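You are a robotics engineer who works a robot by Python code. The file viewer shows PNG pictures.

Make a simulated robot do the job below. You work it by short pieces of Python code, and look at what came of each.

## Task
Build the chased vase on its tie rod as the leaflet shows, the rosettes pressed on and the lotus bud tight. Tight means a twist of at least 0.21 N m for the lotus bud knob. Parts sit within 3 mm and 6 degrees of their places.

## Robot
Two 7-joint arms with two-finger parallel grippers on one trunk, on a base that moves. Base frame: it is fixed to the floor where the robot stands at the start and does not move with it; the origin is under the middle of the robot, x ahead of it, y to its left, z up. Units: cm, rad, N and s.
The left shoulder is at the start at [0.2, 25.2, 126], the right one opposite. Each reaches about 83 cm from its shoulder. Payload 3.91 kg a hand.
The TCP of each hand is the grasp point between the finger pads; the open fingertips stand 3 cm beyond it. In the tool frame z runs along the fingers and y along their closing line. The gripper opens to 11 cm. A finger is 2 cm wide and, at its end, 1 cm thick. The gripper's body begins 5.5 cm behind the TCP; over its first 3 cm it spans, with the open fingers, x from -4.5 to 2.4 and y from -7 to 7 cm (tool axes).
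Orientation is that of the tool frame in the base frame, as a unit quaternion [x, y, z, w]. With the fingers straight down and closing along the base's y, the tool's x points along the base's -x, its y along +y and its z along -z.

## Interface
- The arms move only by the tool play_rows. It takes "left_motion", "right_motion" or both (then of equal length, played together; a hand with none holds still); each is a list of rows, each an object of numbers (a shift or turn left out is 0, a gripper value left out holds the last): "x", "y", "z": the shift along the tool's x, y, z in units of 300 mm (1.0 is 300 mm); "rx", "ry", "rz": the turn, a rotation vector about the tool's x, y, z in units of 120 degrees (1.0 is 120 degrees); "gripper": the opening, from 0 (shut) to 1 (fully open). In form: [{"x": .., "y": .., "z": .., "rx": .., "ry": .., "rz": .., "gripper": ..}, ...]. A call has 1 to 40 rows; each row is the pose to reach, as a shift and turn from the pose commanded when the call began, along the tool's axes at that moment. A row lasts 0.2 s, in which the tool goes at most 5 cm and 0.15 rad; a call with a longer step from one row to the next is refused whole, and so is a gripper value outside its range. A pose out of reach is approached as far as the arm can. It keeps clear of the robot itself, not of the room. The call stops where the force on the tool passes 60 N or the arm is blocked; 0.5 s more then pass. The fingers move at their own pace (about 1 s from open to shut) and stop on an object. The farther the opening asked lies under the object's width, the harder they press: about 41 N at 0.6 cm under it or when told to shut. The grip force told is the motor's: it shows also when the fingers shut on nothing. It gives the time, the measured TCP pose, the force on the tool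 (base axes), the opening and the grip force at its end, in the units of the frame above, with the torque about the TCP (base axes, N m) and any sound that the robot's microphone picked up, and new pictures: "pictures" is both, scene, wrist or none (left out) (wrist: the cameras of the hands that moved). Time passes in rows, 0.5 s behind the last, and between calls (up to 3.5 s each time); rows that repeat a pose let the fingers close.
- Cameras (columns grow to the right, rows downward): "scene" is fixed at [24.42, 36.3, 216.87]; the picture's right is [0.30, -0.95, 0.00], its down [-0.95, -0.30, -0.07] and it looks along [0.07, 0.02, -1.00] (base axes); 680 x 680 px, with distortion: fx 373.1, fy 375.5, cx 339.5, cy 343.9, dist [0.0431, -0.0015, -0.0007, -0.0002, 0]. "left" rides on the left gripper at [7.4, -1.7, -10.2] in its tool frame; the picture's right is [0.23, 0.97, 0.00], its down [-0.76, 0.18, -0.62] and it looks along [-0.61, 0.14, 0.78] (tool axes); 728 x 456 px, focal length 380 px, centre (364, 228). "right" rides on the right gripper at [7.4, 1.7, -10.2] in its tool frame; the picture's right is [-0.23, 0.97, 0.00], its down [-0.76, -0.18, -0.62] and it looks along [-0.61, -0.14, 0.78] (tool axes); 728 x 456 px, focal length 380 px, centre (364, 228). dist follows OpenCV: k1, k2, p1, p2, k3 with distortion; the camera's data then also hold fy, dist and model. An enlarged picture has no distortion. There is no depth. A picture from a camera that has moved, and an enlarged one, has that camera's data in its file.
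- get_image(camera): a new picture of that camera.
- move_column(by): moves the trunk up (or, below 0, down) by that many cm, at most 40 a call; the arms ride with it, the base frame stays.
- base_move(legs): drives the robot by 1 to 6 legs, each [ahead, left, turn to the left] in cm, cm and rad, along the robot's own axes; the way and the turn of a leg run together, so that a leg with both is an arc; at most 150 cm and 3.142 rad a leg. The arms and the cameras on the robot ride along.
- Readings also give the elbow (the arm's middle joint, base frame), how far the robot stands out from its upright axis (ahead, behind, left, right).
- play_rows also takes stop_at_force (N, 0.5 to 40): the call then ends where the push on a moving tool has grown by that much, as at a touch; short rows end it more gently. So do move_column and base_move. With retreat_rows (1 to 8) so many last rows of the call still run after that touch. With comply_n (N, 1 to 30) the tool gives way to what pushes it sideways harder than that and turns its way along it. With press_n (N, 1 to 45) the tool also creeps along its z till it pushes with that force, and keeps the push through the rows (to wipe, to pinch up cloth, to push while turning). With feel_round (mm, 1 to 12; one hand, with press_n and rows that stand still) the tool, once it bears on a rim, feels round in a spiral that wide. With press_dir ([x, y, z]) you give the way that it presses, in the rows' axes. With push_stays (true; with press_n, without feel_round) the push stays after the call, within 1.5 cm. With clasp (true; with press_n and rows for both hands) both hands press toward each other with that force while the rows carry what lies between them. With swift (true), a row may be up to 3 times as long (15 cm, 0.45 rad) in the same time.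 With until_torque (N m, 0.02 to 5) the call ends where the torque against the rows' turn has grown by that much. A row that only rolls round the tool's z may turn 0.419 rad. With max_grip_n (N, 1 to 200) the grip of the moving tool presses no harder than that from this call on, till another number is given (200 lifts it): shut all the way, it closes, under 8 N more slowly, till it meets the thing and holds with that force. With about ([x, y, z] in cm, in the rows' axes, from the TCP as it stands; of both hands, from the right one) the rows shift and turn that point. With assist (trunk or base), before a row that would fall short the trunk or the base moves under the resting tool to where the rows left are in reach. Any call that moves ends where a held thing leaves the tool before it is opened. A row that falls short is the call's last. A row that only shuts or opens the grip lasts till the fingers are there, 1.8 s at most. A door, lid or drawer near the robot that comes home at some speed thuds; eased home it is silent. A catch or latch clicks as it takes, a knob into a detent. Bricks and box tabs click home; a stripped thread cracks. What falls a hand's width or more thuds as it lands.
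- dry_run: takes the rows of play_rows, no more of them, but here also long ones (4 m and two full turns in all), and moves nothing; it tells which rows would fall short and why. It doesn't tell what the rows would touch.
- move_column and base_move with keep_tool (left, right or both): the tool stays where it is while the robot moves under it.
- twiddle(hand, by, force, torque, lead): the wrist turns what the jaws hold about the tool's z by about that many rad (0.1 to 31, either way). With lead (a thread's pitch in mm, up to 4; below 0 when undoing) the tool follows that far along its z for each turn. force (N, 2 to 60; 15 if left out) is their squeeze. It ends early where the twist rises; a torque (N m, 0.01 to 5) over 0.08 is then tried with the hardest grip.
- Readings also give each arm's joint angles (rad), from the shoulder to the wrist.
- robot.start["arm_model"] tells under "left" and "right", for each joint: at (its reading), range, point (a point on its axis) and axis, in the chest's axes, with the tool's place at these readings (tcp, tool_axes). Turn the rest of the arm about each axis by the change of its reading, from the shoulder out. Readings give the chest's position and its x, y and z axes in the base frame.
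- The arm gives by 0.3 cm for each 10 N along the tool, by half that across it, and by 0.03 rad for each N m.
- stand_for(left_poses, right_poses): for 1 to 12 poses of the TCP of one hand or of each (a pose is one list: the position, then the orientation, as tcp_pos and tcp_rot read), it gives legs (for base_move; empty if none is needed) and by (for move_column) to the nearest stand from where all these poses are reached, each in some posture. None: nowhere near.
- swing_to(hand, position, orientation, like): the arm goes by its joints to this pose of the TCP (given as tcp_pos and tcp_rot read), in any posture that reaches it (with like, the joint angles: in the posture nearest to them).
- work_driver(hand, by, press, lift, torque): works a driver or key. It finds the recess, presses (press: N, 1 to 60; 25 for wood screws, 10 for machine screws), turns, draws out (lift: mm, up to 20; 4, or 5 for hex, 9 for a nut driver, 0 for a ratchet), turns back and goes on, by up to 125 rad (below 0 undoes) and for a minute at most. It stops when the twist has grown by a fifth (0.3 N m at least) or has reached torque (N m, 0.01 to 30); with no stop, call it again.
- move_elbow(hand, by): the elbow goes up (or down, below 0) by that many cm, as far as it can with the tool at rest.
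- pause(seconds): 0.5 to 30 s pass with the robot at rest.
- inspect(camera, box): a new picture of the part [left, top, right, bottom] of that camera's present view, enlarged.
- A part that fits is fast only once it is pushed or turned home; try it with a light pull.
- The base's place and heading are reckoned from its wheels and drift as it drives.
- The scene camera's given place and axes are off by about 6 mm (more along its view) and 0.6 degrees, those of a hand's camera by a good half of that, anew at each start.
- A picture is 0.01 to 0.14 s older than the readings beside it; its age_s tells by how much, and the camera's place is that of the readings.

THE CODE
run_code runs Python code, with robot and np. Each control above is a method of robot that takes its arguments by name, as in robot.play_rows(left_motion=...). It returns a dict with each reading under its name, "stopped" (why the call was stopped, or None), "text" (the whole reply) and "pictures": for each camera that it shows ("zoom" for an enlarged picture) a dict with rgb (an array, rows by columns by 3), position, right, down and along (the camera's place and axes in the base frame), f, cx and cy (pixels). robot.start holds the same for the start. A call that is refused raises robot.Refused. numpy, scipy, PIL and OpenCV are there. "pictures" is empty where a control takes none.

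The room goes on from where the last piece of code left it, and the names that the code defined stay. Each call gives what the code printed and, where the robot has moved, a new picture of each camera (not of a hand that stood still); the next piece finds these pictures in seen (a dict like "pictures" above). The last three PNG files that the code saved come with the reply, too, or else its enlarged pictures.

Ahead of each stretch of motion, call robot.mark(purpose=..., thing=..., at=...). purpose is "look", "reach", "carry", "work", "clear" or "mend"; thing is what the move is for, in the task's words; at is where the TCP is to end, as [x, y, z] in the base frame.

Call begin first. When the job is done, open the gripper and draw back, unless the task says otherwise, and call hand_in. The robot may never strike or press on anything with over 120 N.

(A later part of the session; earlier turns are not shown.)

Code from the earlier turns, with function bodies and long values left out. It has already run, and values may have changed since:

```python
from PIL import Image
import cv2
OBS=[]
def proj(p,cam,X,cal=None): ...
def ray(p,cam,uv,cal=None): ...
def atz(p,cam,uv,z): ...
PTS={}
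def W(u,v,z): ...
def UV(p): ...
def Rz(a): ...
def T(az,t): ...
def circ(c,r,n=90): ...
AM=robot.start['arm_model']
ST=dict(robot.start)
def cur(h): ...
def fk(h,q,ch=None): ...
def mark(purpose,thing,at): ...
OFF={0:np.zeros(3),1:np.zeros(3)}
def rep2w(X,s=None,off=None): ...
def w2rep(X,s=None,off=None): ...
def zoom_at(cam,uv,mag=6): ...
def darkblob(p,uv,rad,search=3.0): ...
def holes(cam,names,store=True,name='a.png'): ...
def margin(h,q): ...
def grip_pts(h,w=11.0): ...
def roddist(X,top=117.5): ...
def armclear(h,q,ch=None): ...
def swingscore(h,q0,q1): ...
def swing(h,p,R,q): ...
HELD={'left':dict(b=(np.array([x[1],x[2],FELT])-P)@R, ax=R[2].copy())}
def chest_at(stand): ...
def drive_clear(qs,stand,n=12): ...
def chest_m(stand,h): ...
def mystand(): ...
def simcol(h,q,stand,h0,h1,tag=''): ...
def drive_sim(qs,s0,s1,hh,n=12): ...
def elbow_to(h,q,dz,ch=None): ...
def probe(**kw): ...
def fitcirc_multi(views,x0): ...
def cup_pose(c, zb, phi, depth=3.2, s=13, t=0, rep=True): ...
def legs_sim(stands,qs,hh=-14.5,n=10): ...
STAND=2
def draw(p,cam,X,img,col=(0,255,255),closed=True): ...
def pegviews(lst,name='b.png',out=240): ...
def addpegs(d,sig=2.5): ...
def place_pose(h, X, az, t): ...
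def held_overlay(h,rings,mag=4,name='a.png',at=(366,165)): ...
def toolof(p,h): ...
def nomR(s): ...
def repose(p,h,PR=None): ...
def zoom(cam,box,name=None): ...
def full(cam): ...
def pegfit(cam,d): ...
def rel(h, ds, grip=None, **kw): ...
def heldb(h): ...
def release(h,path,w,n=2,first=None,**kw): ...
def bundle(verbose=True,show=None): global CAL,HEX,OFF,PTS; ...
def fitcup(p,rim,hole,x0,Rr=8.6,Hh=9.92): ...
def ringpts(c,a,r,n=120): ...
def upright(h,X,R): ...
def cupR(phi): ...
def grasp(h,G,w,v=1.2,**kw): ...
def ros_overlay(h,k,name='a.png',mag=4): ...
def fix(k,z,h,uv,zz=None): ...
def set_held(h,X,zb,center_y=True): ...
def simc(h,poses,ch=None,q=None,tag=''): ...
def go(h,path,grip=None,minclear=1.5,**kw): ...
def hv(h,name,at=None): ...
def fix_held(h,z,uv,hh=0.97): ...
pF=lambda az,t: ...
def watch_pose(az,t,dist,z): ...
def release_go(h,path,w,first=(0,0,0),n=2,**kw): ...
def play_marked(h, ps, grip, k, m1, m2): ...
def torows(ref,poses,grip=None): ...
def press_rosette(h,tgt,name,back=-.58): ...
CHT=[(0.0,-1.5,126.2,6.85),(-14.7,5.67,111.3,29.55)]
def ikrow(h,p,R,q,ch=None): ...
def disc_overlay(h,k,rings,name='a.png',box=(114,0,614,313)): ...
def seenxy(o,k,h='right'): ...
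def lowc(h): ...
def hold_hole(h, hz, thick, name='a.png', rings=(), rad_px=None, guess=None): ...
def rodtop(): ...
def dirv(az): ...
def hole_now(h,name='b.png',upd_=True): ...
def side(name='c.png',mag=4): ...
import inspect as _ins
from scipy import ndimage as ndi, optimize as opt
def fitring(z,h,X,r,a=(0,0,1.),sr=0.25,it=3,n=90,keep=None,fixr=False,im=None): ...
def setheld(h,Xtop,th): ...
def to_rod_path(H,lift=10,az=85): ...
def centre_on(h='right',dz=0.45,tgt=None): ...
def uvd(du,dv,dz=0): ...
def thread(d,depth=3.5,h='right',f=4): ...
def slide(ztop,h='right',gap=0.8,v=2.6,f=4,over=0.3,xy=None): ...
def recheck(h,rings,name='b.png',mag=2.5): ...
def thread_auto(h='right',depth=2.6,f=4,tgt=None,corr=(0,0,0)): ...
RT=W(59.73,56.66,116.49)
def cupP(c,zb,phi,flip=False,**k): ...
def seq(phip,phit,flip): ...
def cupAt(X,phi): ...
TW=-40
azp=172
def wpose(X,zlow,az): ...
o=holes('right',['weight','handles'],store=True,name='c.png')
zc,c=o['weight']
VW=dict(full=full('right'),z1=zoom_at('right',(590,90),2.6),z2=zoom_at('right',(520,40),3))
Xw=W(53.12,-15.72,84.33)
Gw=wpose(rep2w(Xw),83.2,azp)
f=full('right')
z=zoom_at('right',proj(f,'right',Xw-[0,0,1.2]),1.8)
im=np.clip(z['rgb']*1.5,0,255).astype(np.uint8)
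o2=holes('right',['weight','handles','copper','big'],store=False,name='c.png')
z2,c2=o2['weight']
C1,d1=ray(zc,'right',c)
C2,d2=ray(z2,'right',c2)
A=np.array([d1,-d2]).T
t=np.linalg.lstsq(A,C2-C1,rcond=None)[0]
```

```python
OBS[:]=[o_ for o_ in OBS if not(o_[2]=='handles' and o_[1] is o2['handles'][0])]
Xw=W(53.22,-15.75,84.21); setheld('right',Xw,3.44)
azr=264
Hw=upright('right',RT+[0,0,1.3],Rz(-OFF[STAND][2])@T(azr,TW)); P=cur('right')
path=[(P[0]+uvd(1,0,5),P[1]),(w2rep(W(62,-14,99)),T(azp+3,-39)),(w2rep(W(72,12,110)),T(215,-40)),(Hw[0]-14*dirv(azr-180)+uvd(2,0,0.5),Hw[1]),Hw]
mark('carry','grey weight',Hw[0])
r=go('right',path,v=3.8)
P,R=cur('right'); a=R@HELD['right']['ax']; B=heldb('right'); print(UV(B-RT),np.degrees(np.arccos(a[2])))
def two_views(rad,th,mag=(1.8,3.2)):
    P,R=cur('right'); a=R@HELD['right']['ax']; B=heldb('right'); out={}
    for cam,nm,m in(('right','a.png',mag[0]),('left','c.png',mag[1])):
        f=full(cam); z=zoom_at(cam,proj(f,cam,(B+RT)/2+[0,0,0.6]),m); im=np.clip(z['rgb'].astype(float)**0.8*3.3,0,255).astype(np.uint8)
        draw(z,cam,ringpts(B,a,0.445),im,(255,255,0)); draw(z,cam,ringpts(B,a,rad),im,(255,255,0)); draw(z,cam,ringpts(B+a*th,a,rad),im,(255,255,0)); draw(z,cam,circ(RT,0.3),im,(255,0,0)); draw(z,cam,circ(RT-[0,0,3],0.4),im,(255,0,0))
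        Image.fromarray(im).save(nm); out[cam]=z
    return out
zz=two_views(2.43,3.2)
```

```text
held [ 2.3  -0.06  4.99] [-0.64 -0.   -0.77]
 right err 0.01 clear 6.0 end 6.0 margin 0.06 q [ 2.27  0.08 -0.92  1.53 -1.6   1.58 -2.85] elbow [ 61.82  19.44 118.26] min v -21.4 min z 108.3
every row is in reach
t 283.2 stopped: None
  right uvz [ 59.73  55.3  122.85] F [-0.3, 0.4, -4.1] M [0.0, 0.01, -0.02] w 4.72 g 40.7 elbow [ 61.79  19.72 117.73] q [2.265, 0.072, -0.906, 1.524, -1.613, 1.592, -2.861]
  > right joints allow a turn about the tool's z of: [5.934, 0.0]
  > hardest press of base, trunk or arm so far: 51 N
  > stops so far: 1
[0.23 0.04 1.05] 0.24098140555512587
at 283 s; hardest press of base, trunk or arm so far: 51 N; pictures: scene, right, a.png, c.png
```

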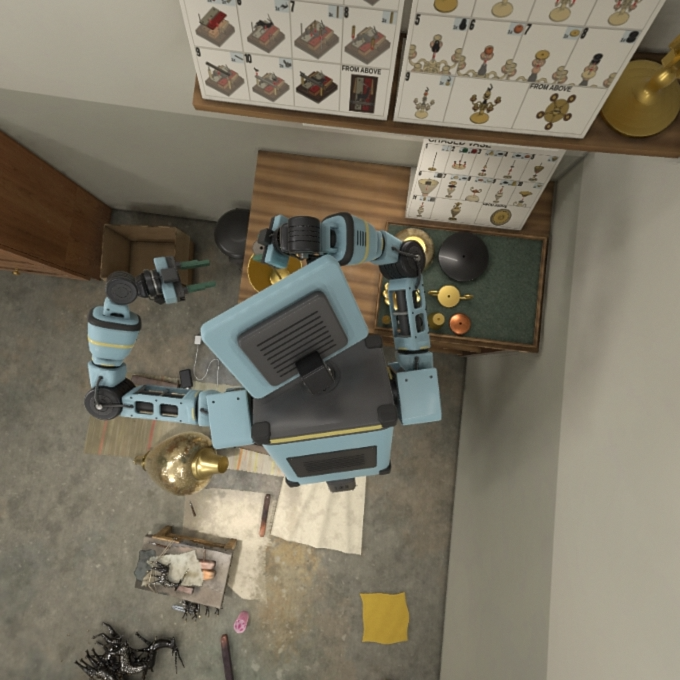

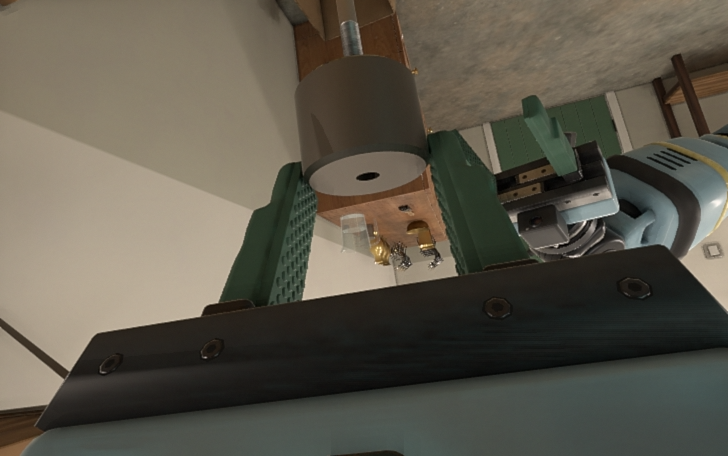

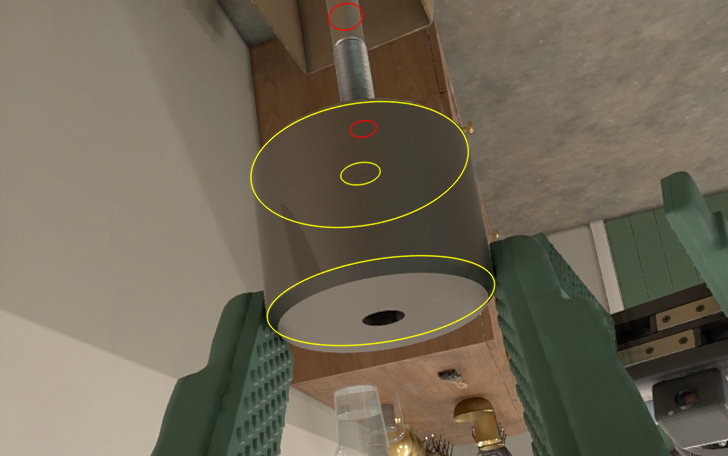

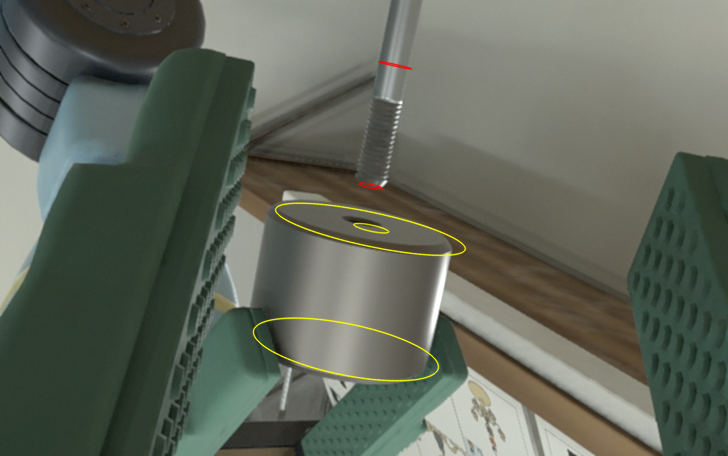

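```python
fl=full('left'); zl=zoom_at('left',proj(fl,'left',B),6); iml=np.clip(zl['rgb'].astype(float)**0.8*3.3,0,255).astype(np.uint8)
cl,e=darkblob(zl,proj(zl,'left',B+uvd(0,0.4,-0.15)),0.44*zl['f']/((B-zl['position'])@zl['along'])); cv2.ellipse(iml,e,(0,255,0),1); Image.fromarray(iml).save('c.png')
fr=full('right'); zr=zoom_at('right',proj(fr,'right',B+a*3.44),5); imr=np.clip(zr['rgb']*1.5,0,255).astype(np.uint8)
cr,e2=darkblob(zr,proj(zr,'right',B+a*3.44),0.44*zr['f']/((B+a*3.44-zr['position'])@zr['along'])); cv2.ellipse(imr,e2,(0,255,0),1); Image.fromarray(imr).save('a.png')
print(cl,e,cr,e2)
def fw(x): return np.r_[proj(zl,'left',x[:3])-cl,proj(zr,'right',x[:3]+a*x[3])-cr,(x[3]-3.44)/0.06]
s=opt.least_squares(fw,np.r_[B,3.44]); print(UV(s.x[:3]-B),s.x[3],s.fun,'off',UV(s.x[:3]-RT))
```

```text
[422.48 176.22] ((422.4754333496094, 176.221435546875), (71.03931427001953, 109.14860534667969), 108.78654479980469) [398.71 219.37] ((398.71441650390625, 219.36737060546875), (136.7196807861328, 161.6266326904297), 125.54700469970703)
[-0.03  1.24 -1.01] 3.9487028345134316 [ 0.3   1.92  0.03 -1.27  8.48] off [0.2  1.27 0.03]
at 283 s; hardest press of base, trunk or arm so far: 51 N; pictures: c.png, a.png
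```

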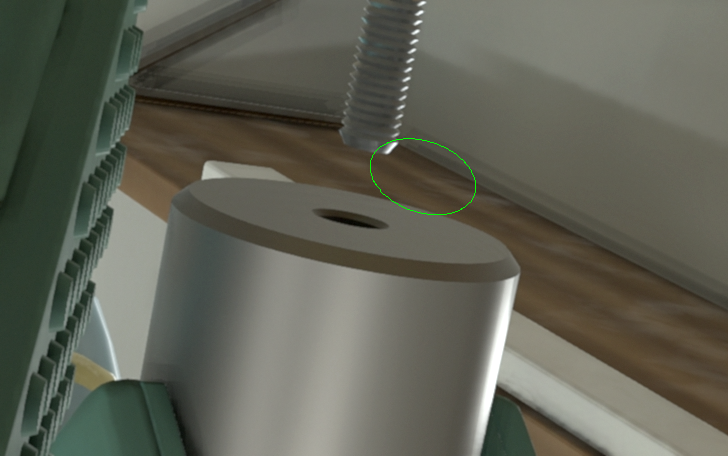

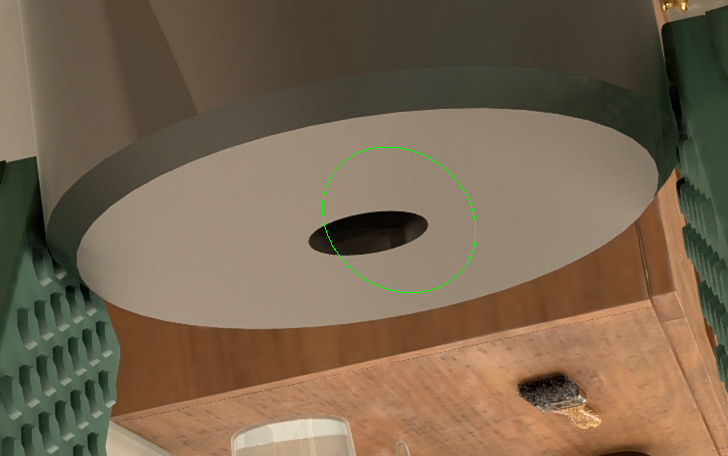

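```python
cl=np.array([350.5,218.5]); cr=np.array([368.5,233.])
print('tip pred',proj(zl,'left',RT),'seen (368,148)')
dl=np.array([368,148.])-proj(zl,'left',RT)
for use in(0,1):
    def fw(x): return np.r_[proj(zl,'left',x[:3])+use*dl-cl,proj(zr,'right',x[:3]+a*x[3])-cr,(x[3]-3.44)/0.06]
    s=opt.least_squares(fw,np.r_[B,3.44]); print(UV(s.x[:3]-B),s.x[3],s.fun,'off',UV(s.x[:3]-RT))
zr2=zoom_at('right',proj(fr,'right',RT-[0,0,2]),6); im=np.clip(zr2['rgb']*1.5,0,255).astype(np.uint8)
for k in(1.2,2.2,3.2): draw(zr2,'right',circ(RT-[0,0,k],0.4),im,(255,0,0))
Image.fromarray(im).save('a.png')
```

```text
tip pred [367.14 151.47] seen (368,148)
[-0.1  -0.36 -0.05] 3.6417672978384354 [ 0.1   0.8  -0.   -0.45  3.36] off [ 0.13 -0.32  1.  ]
[-0.1  -0.36 -0.  ] 3.59709338705305 [ 0.08  0.62 -0.   -0.35  2.62] off [ 0.12 -0.33  1.04]
at 283 s; hardest press of base, trunk or arm so far: 51 N; pictures: a.png
```

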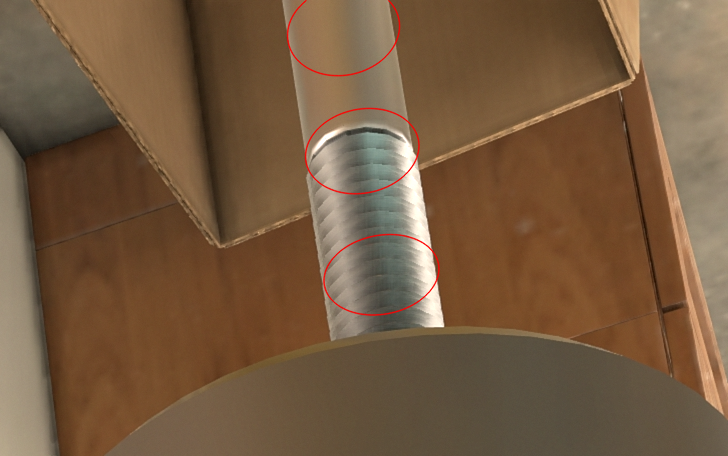

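```python
def edge_near(z,q0,nrm,half=6,sig=1.2):
    g=z.setdefault('_g',ndi.gaussian_filter(np.sqrt(z['rgb'].astype(float)),(sig,sig,0)))
    ts=np.linspace(-half,half,4*half+1); q=q0+ts[:,None]*nrm
    if q.min()<1 or q[:,0].max()>g.shape[1]-2 or q[:,1].max()>g.shape[0]-2: return None,0
    v=np.stack([ndi.map_coordinates(g[...,c],[q[:,1],q[:,0]],order=1) for c in range(3)],1)
    gr=np.linalg.norm(np.gradient(v,axis=0),axis=1); i=np.argmax(gr[1:-1])+1
    return q[i],gr[i]
def ell_pts(z,c,ax,ang_,n=80,half=6):
    t=np.linspace(0,2*np.pi,n,endpoint=False); Rm=np.array([[np.cos(ang_),-np.sin(ang_)],[np.sin(ang_),np.cos(ang_)]]); out=[]
    for k in t:
        p=c+Rm@[ax[0]*np.cos(k),ax[1]*np.sin(k)]; nn=Rm@[np.cos(k)/ax[0],np.sin(k)/ax[1]]; nn/=np.linalg.norm(nn)
        q,w=edge_near(z,p,nn,half)
        if q is not None: out.append(q)
    return np.array(out)
def ring_edges(z,cam,X,a_,r,n=80,half=6):
    a_=a_/np.linalg.norm(a_); e1=np.cross(a_,[1.,0,0]); e1/=np.linalg.norm(e1); e2=np.cross(a_,e1); out=[]
    for k in np.linspace(0,2*np.pi,n,endpoint=False):
        p=proj(z,cam,X+r*(np.cos(k)*e1+np.sin(k)*e2)); p2=proj(z,cam,X+r*(np.cos(k+.01)*e1+np.sin(k+.01)*e2)); t=p2-p; t/=np.linalg.norm(t)
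        q,w=edge_near(z,p,np.array([-t[1],t[0]]),half)
        if q is not None: out.append(q)
    return np.array(out)
def ring_res(z,cam,X,a_,r,pts):
    a_=a_/np.linalg.norm(a_); e1=np.cross(a_,[1.,0,0]); e1/=np.linalg.norm(e1); e2=np.cross(a_,e1)
    k=np.linspace(0,2*np.pi,181); Pp=np.array([proj(z,cam,X+r*(np.cos(t)*e1+np.sin(t)*e2)) for t in k])
    A_,B_=Pp[:-1],Pp[1:]; D=B_-A_; t=np.clip(((pts[:,None]-A_)*D).sum(2)/(D*D).sum(1),0,1); V=pts[:,None]-(A_+t[...,None]*D); dd=np.linalg.norm(V,axis=2); i=dd.argmin(1); j=np.arange(len(pts))
    return dd[j,i]*np.sign(D[i,0]*V[j,i,1]-D[i,1]*V[j,i,0])
pr=ell_pts(zr,np.array([367.,218.]),(293,100),np.radians(-9.5),half=9)
Xt=s.x[:3]+a*s.x[3]; C0=zr['position']; dist=np.linalg.norm(Xt-C0); d0=(Xt-C0)/dist; u1=np.cross(d0,[0,0,1.]); u1/=np.linalg.norm(u1); u2=np.cross(d0,u1)
def ft(x): return ring_res(zr,'right',Xt+x[0]*u1+x[1]*u2,np.array([x[2],x[3],1.]),x[4],pr)
s2=opt.least_squares(ft,[0,0,0,0,2.13],loss='cauchy',f_scale=1); print('tilt uv deg',np.degrees(UV([s2.x[2],s2.x[3],0]))[:2],'r',s2.x[4],s2.x[:2],np.median(abs(s2.fun)),'model',np.degrees(UV(a))[:2])
im=imr.copy()
for p in pr: cv2.circle(im,tuple(int(round(k)) for k in p),2,(255,0,0),-1)
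Image.fromarray(im).save('a.png')
```

```text
tilt uv deg [-0.15  0.14] r 2.1832844795584423 [ 0.01 -0.  ] 0.1865176891708038 model [-0.18  0.16]
at 283 s; hardest press of base, trunk or arm so far: 51 N; pictures: a.png
```

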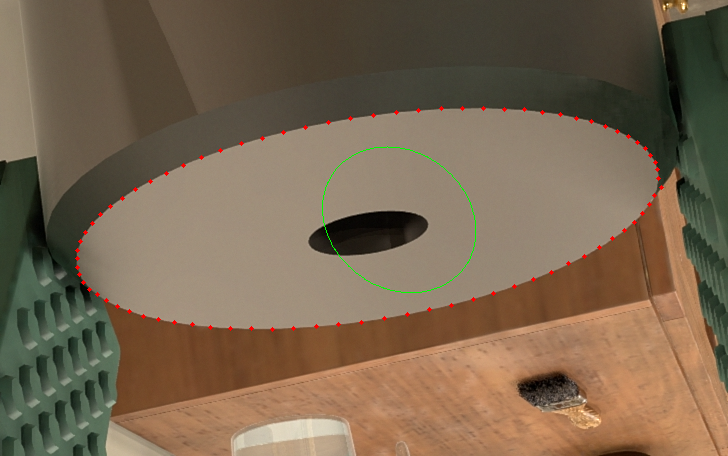

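```python
X_,r_,q=fitring(zr,'right',Xt,0.44,a=a,sr=0.08); print('top hole r',r_,q,UV(X_-Xt))
Bn=s.x[:3].copy()
pl_=ring_edges(zl,'left',Bn,a,2.183,half=5)
C0=zl['position']; dist=np.linalg.norm(Bn-C0); d0=(Bn-C0)/dist; u1=np.cross(d0,[0,0,1.]); u1/=np.linalg.norm(u1); u2=np.cross(d0,u1)
s3=opt.least_squares(lambda x:ring_res(zl,'left',Bn+x[0]*u1+x[1]*u2,a,x[2],pl_),[0,0,2.18],loss='cauchy',f_scale=1); print(s3.x,np.median(abs(s3.fun)),'dist',dist)
im=np.clip(zl['rgb'].astype(float)**0.8*3.3,0,255).astype(np.uint8); draw(zl,'left',ringpts(Bn+s3.x[0]*u1+s3.x[1]*u2,a,s3.x[2]),im); draw(zl,'left',ringpts(Bn+a*0.22,a,2.4),im,(255,255,0)); Image.fromarray(im).save('a.png')
```

```text
top hole r 0.44867296915722127 1.0 [ 0.01  0.01 -0.  ]
[0.01 0.06 2.2 ] 0.3316669204945487 dist 31.387187170408005
at 283 s; hardest press of base, trunk or arm so far: 51 N; pictures: a.png
```

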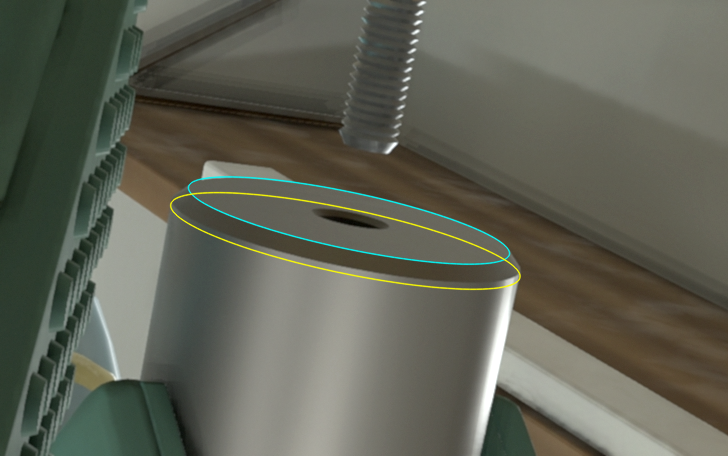

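```python
P,R=cur('right'); HELD['right']['b']=(Bn+uvd(0,0.03)-P)@R; HELD['right']['th']=3.6; print(HELD['right'])
r=thread_auto(depth=3.5,f=3.5); zz=two_views(2.4,3.4)
```

```text
{'b': array([2.57, 0.01, 4.78]), 'ax': array([-0.64, -0.  , -0.77]), 'th': 3.6}
t 286.0 stopped: None
  right uvz [ 59.55  55.57 118.55] F [1.9, -0.1, -4.2] M [-0.08, -0.07, -0.01] w 4.72 g 41.1 elbow [ 62.6   18.83 114.94] q [2.178, 0.103, -0.951, 1.634, -1.665, 1.536, -2.824]
  > right joints allow a turn about the tool's z of: [5.934, -0.175]
  > hardest press of base, trunk or arm so far: 51 N
  > stops so far: 1
off [-0.07 -0.   -3.25]
at 286 s; hardest press of base, trunk or arm so far: 51 N; pictures: scene, right, a.png, c.png
```

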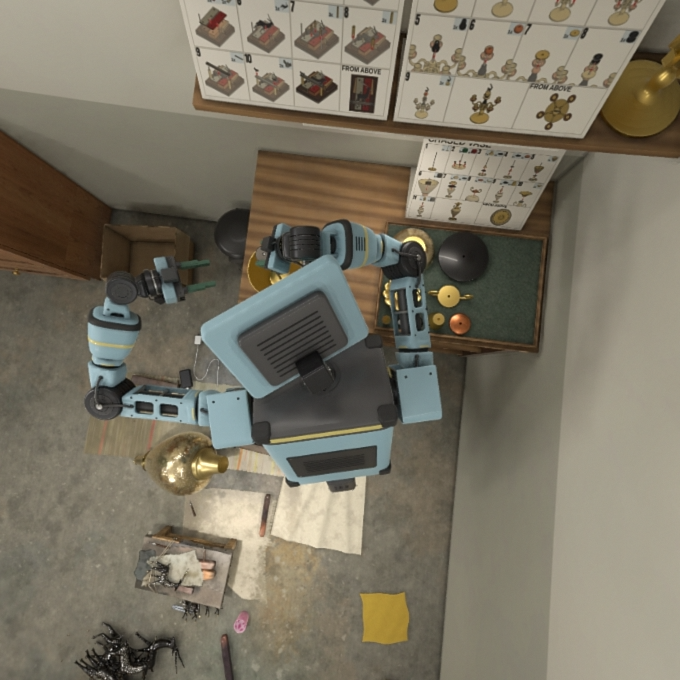

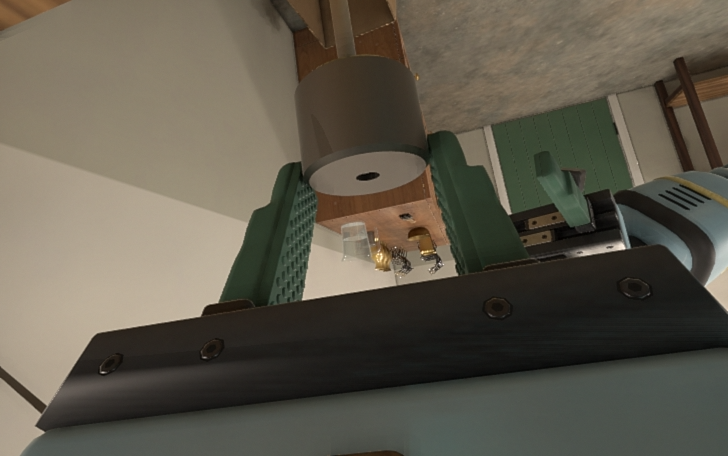

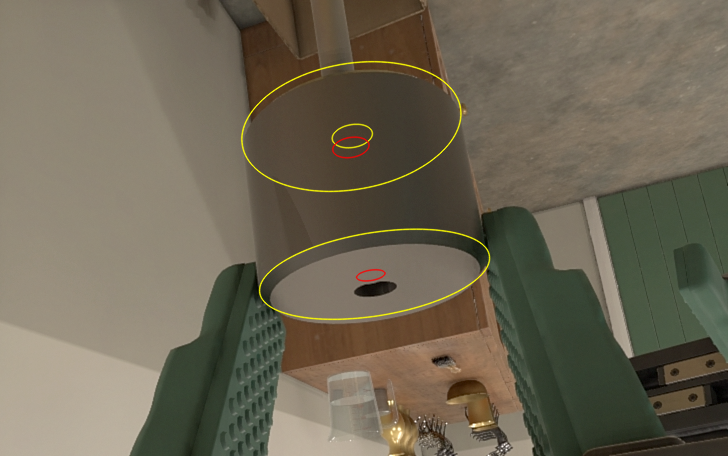

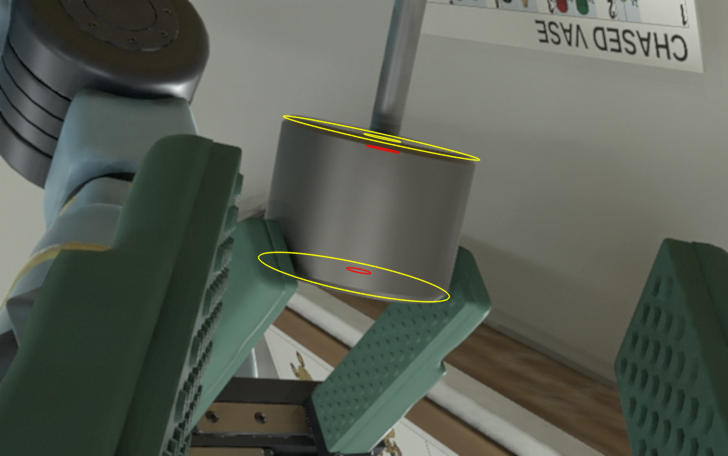

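```python
P,R=cur('right'); Bh=HELD['right']['b']
def body_pts(w):
    pts=[]
    for x in np.linspace(-2.4,2.4,9):
        for y in np.linspace(-5.8,5.8,25):
            for z_ in np.linspace(-8.5,-5.5,7): pts.append([x,y,z_,0])
    for x in np.linspace(2.4,10,12):
        for y in np.linspace(-0.3,3.6,5):
            for z_ in np.linspace(-13,-9.4,4): pts.append([x,y,z_,1])
    for sg in(-1,1):
        for x in(-1,0,1):
            for z_ in np.linspace(-5.5,3,18): pts.append([x,sg*(w/2+(1.05 if z_>1 else 1.9)),z_,2])
    return np.array(pts)
pts=body_pts(5.8); Wp=(pts[:,:3]-Bh)@R.T; rad=np.hypot(Wp[:,0],Wp[:,1])
for k in range(3):
    m=(pts[:,3]==k)&(rad>7.9)&(rad<9.1)
    if m.any(): print(k,'lowest over weight bottom',Wp[m,2].min().round(2))
m=pts[:,3]==2; print(np.c_[rad[m],Wp[m,2]][::6].round(1))
```

```text
0 lowest over weight bottom 8.0
1 lowest over weight bottom 11.0
[[ 6.1 10.2]
 [ 5.2  7.9]
 [ 4.8  5.6]
 [ 6.7  9.5]
 [ 5.5  7.2]
 [ 4.9  4.9]
 [ 7.2  8.9]
 [ 5.9  6.6]
 [ 5.   4.3]
 [ 6.1 10.2]
 [ 5.2  7.9]
 [ 4.8  5.6]
 [ 6.7  9.5]
 [ 5.5  7.2]
 [ 4.9  4.9]
 [ 7.2  8.9]
 [ 5.9  6.6]
 [ 5.   4.3]]
at 286 s; hardest press of base, trunk or arm so far: 51 N; pictures: none, as the robot has not moved
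```

```python
r=slide(92.45,xy=W(59.72,56.66,0),v=2.4,gap=0.9,over=0.0,f=3.5)
P,R=cur('right'); f=full('right'); im=np.clip(f['rgb']*1.2,0,255).astype(np.uint8)
pp=circ(RT*[1,1,0]+[0,0,100.15],8.4); 
pp=np.array([p for p in pp if (p-f['position'])@f['along']>1.5])
for p in pp: cv2.circle(im,tuple(int(k) for k in proj(f,'right',p)),2,(0,255,255),-1)
Image.fromarray(im).save('a.png')
fl=full('left'); Image.fromarray(fl['rgb']).save('c.png')
```

```text
right err 0.0 clear 0.7 end 0.7 margin 0.18 q [ 1.81  0.23 -1.19  1.88 -1.98  1.3  -2.8 ] elbow [ 62.69  14.96 102.34] min v 15.0 min z 102.3
every row is in reach
t 288.6 stopped: None
  right uvz [59.66 55.55 98.65] F [0.6, -2.0, -5.0] M [-0.09, -0.01, -0.04] w 4.72 g 41.4 elbow [ 62.68  14.55 102.36] q [1.824, 0.232, -1.196, 1.88, -1.967, 1.285, -2.8]
  > right joints allow a turn about the tool's z of: [4.363, -0.175]
  > hardest press of base, trunk or arm so far: 51 N
  > stops so far: 1
[59.77 56.63 93.34]
t 289.6 stopped: stopped in row 2 (right hand): the force on the tool changed by as much as was asked; the commanded pose now lies on the row's line, as far along as the tool got
  right uvz [59.68 55.6  98.48] F [0.6, -1.1, -5.1] M [-0.07, 0.01, 0.03] w 4.72 g 41.0 elbow [ 62.67  14.86 102.75] q [1.82, 0.232, -1.199, 1.878, -1.97, 1.283, -2.801]
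  > right joints allow a turn about the tool's z of: [4.538, -0.175]
  > hardest press of base, trunk or arm so far: 51 N
  > stops so far: 1
  > stopped in row 2 (right hand): the force on the tool changed by as much as was asked; the commanded pose now lies on the row's line, as far along as the tool got
[59.79 56.67 93.16]
at 290 s; hardest press of base, trunk or arm so far: 51 N; pictures: scene, right, a.png, c.png
```

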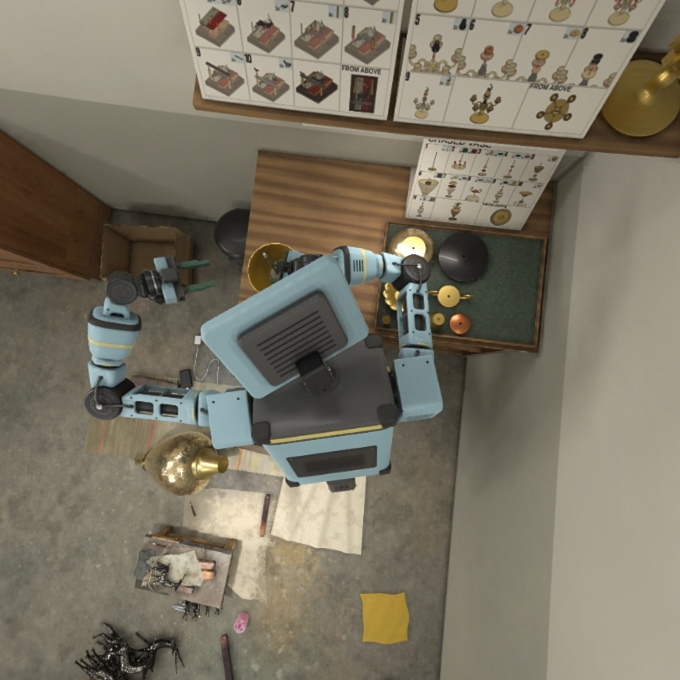

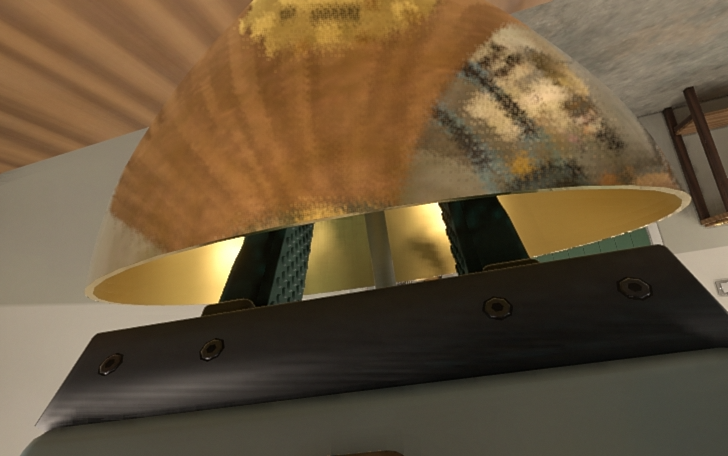

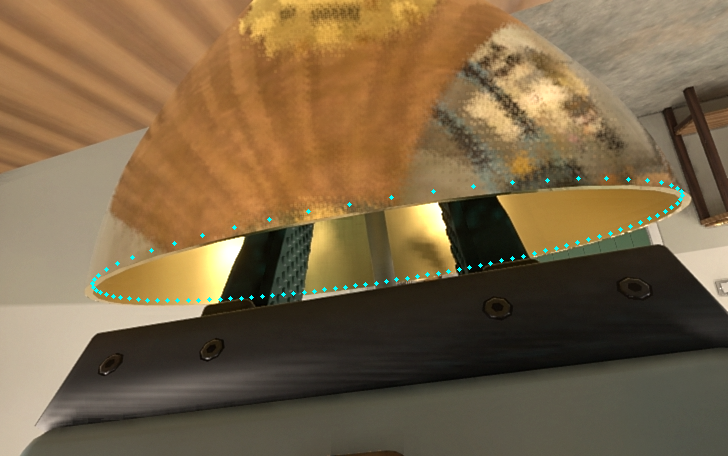

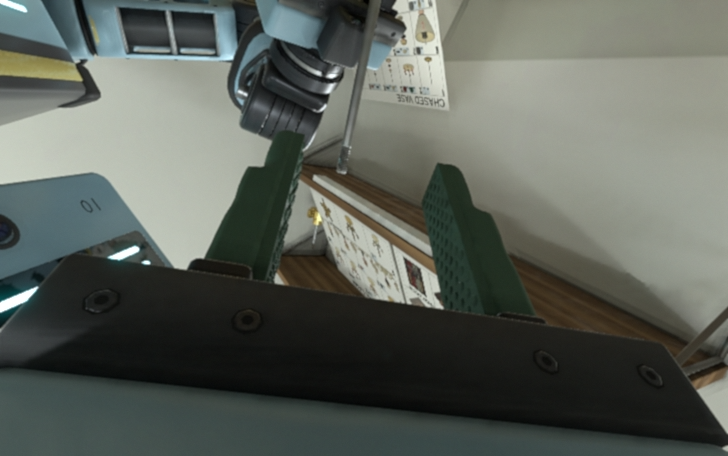

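```python
z=full('right')
pts=np.array([(84,291),(690,199),(400,206),(300,223.5),(200,245),(130,266),(500,194),(600,186),(660,187)],float)
im=np.clip(z['rgb']*1.3,0,255).astype(np.uint8)
zl_=zoom_at('right',(130,280),5); zr_=zoom_at('right',(640,215),5); zm_=zoom_at('right',(370,250),3.5)
for zq,nm in((zl_,'a.png'),(zr_,'b.png'),(zm_,'c.png')):
    im=np.clip(zq['rgb']*1.3,0,255).astype(np.uint8)
    for zz_,col in((100.15,(0,255,255)),(100.4,(255,0,0))):
        for t in np.linspace(0,2*np.pi,240):
            p=heldb('right')*[1,1,0]+[8.6*np.cos(t),8.6*np.sin(t),zz_]
            if (p-zq['position'])@zq['along']>1.5: cv2.circle(im,tuple(int(round(k)) for k in proj(zq,'right',p)),1,col,-1)
    Image.fromarray(im).save(nm)
```

```text
at 290 s; hardest press of base, trunk or arm so far: 51 N; pictures: a.png, b.png, c.png
```

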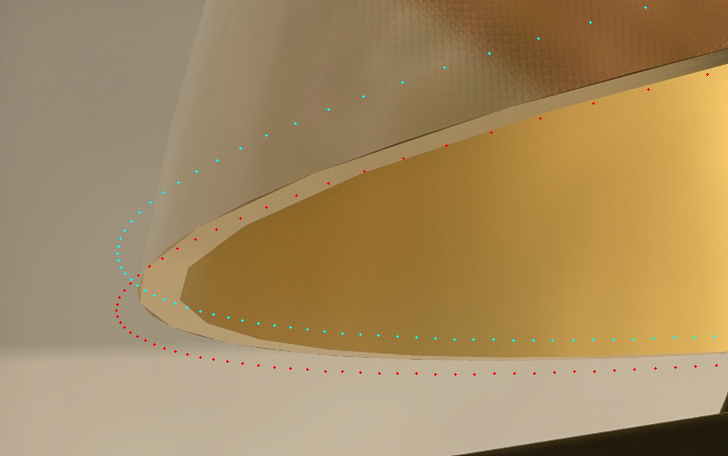

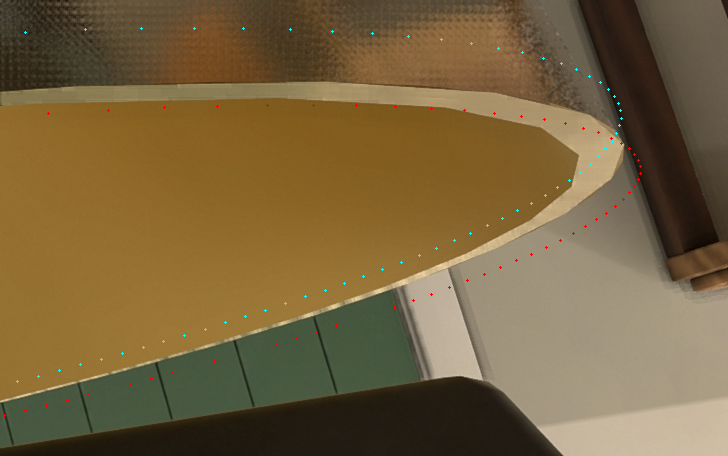

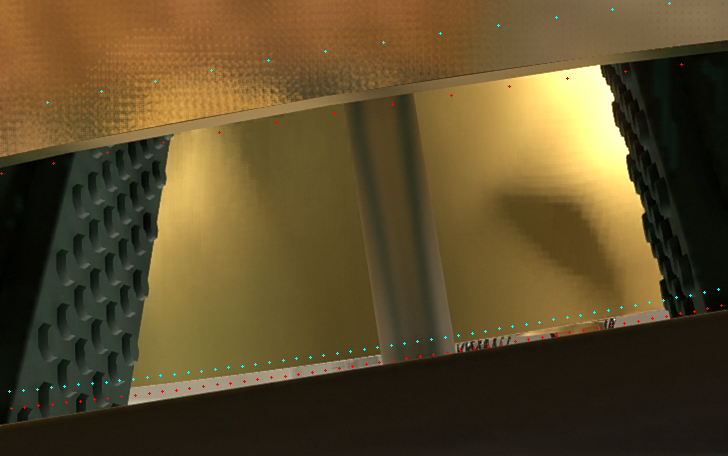

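```python
r=rel('right',[[0,-0.02,-0.2],[0,-0.03,-0.4],[0,-0.03,-0.6]],stop_at_force=5); print(UV(heldb('right')))
```

```text
t 290.7 stopped: None
  right uvz [59.6  55.68 97.86] F [0.1, 0.5, -4.3] M [-0.02, 0.0, -0.04] w 4.72 g 40.8 elbow [ 62.64  14.89 102.04] q [1.812, 0.236, -1.204, 1.88, -1.979, 1.276, -2.803]
  > right joints allow a turn about the tool's z of: [4.363, -0.175]
  > hardest press of base, trunk or arm so far: 51 N
  > stops so far: 1
[59.71 56.74 92.54]
at 291 s; hardest press of base, trunk or arm so far: 51 N; pictures: scene, right
```

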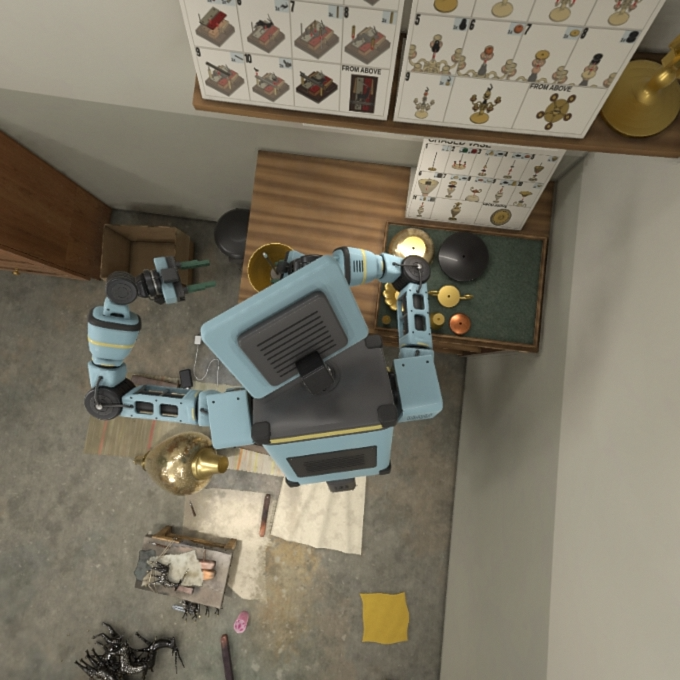

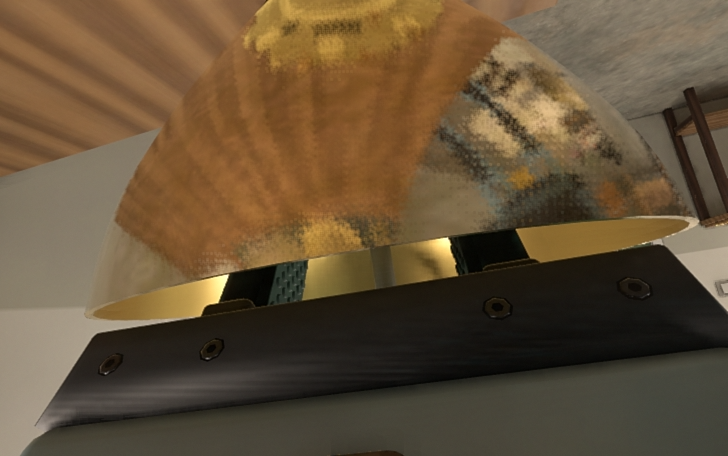

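```python
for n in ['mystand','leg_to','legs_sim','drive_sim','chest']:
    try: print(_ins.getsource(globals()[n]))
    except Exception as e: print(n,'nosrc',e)
print(sorted(CHT))
print(r['text'])
print(mystand())
for h in('left','right'): print(h,UV(fk(h,ST[h+'_joint angles'])[2][1]),ST[h+'_joint angles'])
print(AM['left']['range'])
```

```text
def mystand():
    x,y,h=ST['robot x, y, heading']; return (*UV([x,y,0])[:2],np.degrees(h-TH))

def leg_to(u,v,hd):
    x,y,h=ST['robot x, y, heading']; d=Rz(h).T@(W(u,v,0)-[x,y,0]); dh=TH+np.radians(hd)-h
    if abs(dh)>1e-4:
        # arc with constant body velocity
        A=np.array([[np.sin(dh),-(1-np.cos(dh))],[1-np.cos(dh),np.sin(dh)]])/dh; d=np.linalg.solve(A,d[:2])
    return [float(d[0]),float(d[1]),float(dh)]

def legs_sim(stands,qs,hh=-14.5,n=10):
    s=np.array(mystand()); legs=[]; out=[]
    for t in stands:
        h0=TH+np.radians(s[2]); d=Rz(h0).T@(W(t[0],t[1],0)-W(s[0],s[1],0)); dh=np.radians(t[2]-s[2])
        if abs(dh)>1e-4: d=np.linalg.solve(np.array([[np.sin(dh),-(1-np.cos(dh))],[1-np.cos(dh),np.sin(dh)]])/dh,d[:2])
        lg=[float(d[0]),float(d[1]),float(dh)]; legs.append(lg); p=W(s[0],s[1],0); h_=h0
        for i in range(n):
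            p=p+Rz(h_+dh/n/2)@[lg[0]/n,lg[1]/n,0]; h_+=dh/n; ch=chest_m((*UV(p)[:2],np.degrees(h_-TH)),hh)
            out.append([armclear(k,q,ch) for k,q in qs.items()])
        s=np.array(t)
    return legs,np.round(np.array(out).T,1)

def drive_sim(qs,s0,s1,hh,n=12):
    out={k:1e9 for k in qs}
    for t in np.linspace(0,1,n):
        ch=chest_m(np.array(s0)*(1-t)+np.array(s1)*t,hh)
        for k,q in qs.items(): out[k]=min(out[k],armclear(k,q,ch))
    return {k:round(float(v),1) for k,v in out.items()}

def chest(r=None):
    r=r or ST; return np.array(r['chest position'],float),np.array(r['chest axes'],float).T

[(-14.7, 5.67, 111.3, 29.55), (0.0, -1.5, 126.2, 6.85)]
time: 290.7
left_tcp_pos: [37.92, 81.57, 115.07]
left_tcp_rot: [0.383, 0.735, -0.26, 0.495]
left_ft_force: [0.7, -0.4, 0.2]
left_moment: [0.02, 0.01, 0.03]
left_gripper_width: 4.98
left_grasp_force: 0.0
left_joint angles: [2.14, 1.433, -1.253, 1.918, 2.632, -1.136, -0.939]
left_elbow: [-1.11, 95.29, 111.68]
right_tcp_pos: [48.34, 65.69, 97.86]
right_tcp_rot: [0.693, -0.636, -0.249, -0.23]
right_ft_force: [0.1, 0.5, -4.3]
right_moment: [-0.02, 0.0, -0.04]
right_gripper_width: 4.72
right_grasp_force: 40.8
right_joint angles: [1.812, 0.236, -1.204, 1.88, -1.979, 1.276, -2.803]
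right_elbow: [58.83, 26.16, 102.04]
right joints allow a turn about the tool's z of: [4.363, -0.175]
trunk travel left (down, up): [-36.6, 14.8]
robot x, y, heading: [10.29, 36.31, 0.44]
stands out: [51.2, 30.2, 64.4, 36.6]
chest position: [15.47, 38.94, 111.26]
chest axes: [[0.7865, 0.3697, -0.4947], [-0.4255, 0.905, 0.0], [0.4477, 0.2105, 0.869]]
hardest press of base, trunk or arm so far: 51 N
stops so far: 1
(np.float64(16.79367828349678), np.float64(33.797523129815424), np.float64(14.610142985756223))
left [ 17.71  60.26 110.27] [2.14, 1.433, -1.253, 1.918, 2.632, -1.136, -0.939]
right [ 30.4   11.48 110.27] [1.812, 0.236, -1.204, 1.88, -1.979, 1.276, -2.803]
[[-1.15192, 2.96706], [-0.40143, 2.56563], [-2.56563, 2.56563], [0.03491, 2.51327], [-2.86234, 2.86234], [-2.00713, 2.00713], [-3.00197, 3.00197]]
at 291 s; hardest press of base, trunk or arm so far: 51 N; pictures: none, as the robot has not moved
```

```python
found=[]
def scan(name,o,depth=0):
    if isinstance(o,dict):
        if 'rgb' in o and 'position' in o:
            found.append((name,o)); return
        if depth<3:
            for k,v in list(o.items())[:40]: scan(f'{name}[{k!r}]',v,depth+1)
    elif isinstance(o,(list,tuple)) and depth<2 and len(o)<12:
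        for i,v in enumerate(o): scan(f'{name}[{i}]',v,depth+1)
for k,v in list(globals().items()):
    if k.startswith('__') or k in('found',): continue
    scan(k,v)
scan('start',robot.start)
seenid=set()
for n,o in found:
    if id(o) in seenid: continue
    seenid.add(id(o))
    if o['f']<400: print(n,o['rgb'].shape,UV(o['position']).round(0),UV(np.array(o['along'])).round(2))
print(robot.start['text'])
```

```text
seen['scene'] (680, 680, 3) [ 31.  31. 217.] [ 0.07  0.01 -1.  ]
seen['right'] (456, 728, 3) [ 57.  44. 101.] [ 0.24  0.95 -0.21]
seen['left'] (456, 728, 3) [ 46.  84. 112.] [ 0.52 -0.81  0.27]
z (456, 728, 3) [ 57.  44. 102.] [ 0.24  0.95 -0.22]
S0 (680, 680, 3) [ 31.  31. 217.] [ 0.07  0.01 -1.  ]
ST['pictures']['right'] (456, 728, 3) [ 34. -12. 124.] [ 0.57 -0.25 -0.78]
ST['pictures']['left'] (456, 728, 3) [ 32.  26. 125.] [ 0.62  0.03 -0.78]
f (456, 728, 3) [ 57.  44. 102.] [ 0.24  0.95 -0.22]
fl (456, 728, 3) [ 46.  84. 112.] [ 0.52 -0.81  0.27]
fr (456, 728, 3) [ 57.  43. 126.] [ 0.24  0.95 -0.21]
zc1 (456, 728, 3) [ 75. -13. 108.] [-0.36 -0.49 -0.79]
zc2 (456, 728, 3) [ 74. -14. 101.] [-0.34 -0.5  -0.79]
zc3 (456, 728, 3) [ 74. -12. 109.] [-0.34 -0.51 -0.79]
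fs (680, 680, 3) [ 31.  31. 217.] [ 0.07  0.01 -1.  ]
f0 (456, 728, 3) [ 67.  26. 100.] [ 0.61 -0.06 -0.79]
VW['full'] (456, 728, 3) [ 40. -12.  92.] [ 0.94 -0.27 -0.21]
time: 0.0
left_tcp_pos: [34.46, 33.4, 114.55]
left_tcp_rot: [-0.001, 1.0, 0.0, 0.0]
left_ft_force: [-0.5, 0.4, -0.1]
left_moment: [-0.02, 0.0, -0.02]
left_gripper_width: 11.02
left_grasp_force: 0.0
left_joint angles: [-0.497, 2.047, 0.688, 2.142, 1.904, -1.377, 0.833]
left_elbow: [11.79, 53.99, 138.51]
right_tcp_pos: [42.61, -7.24, 114.2]
right_tcp_rot: [0.0, 1.0, 0.0, 0.001]
right_ft_force: [0.1, -0.2, 0.5]
right_moment: [-0.02, -0.01, 0.02]
right_gripper_width: 11.01
right_grasp_force: 0.1
right_joint angles: [2.546, 0.063, -2.51, 1.71, -0.562, 0.925, -2.306]
right_elbow: [24.02, -25.55, 149.74]
trunk travel left (down, up): [-51.4, 0.0]
robot x, y, heading: [-0.21, 0.25, -0.001]
stands out: [48.1, 28.0, 61.8, 32.2]
chest position: [-1.69, 0.01, 126.21]
chest axes: [[0.9929, 0.0, -0.1193], [0.0, 1.0, 0.0], [0.1193, 0.0, 0.9929]]
at 291 s; hardest press of base, trunk or arm so far: 51 N; pictures: none, as the robot has not moved
```

```python
p=robot.start['pictures']
Image.fromarray(np.vstack([p['left']['rgb'],p['right']['rgb']])).save('a.png')
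Image.fromarray(p['scene']['rgb']).resize((1020,1020)).save('b.png')
zs=zoom_at('scene',(330,380),2.2); Image.fromarray(np.clip(zs['rgb']*1.4,0,255).astype(np.uint8)).save('c.png')
```

```text
at 291 s; hardest press of base, trunk or arm so far: 51 N; pictures: a.png, b.png, c.png
```

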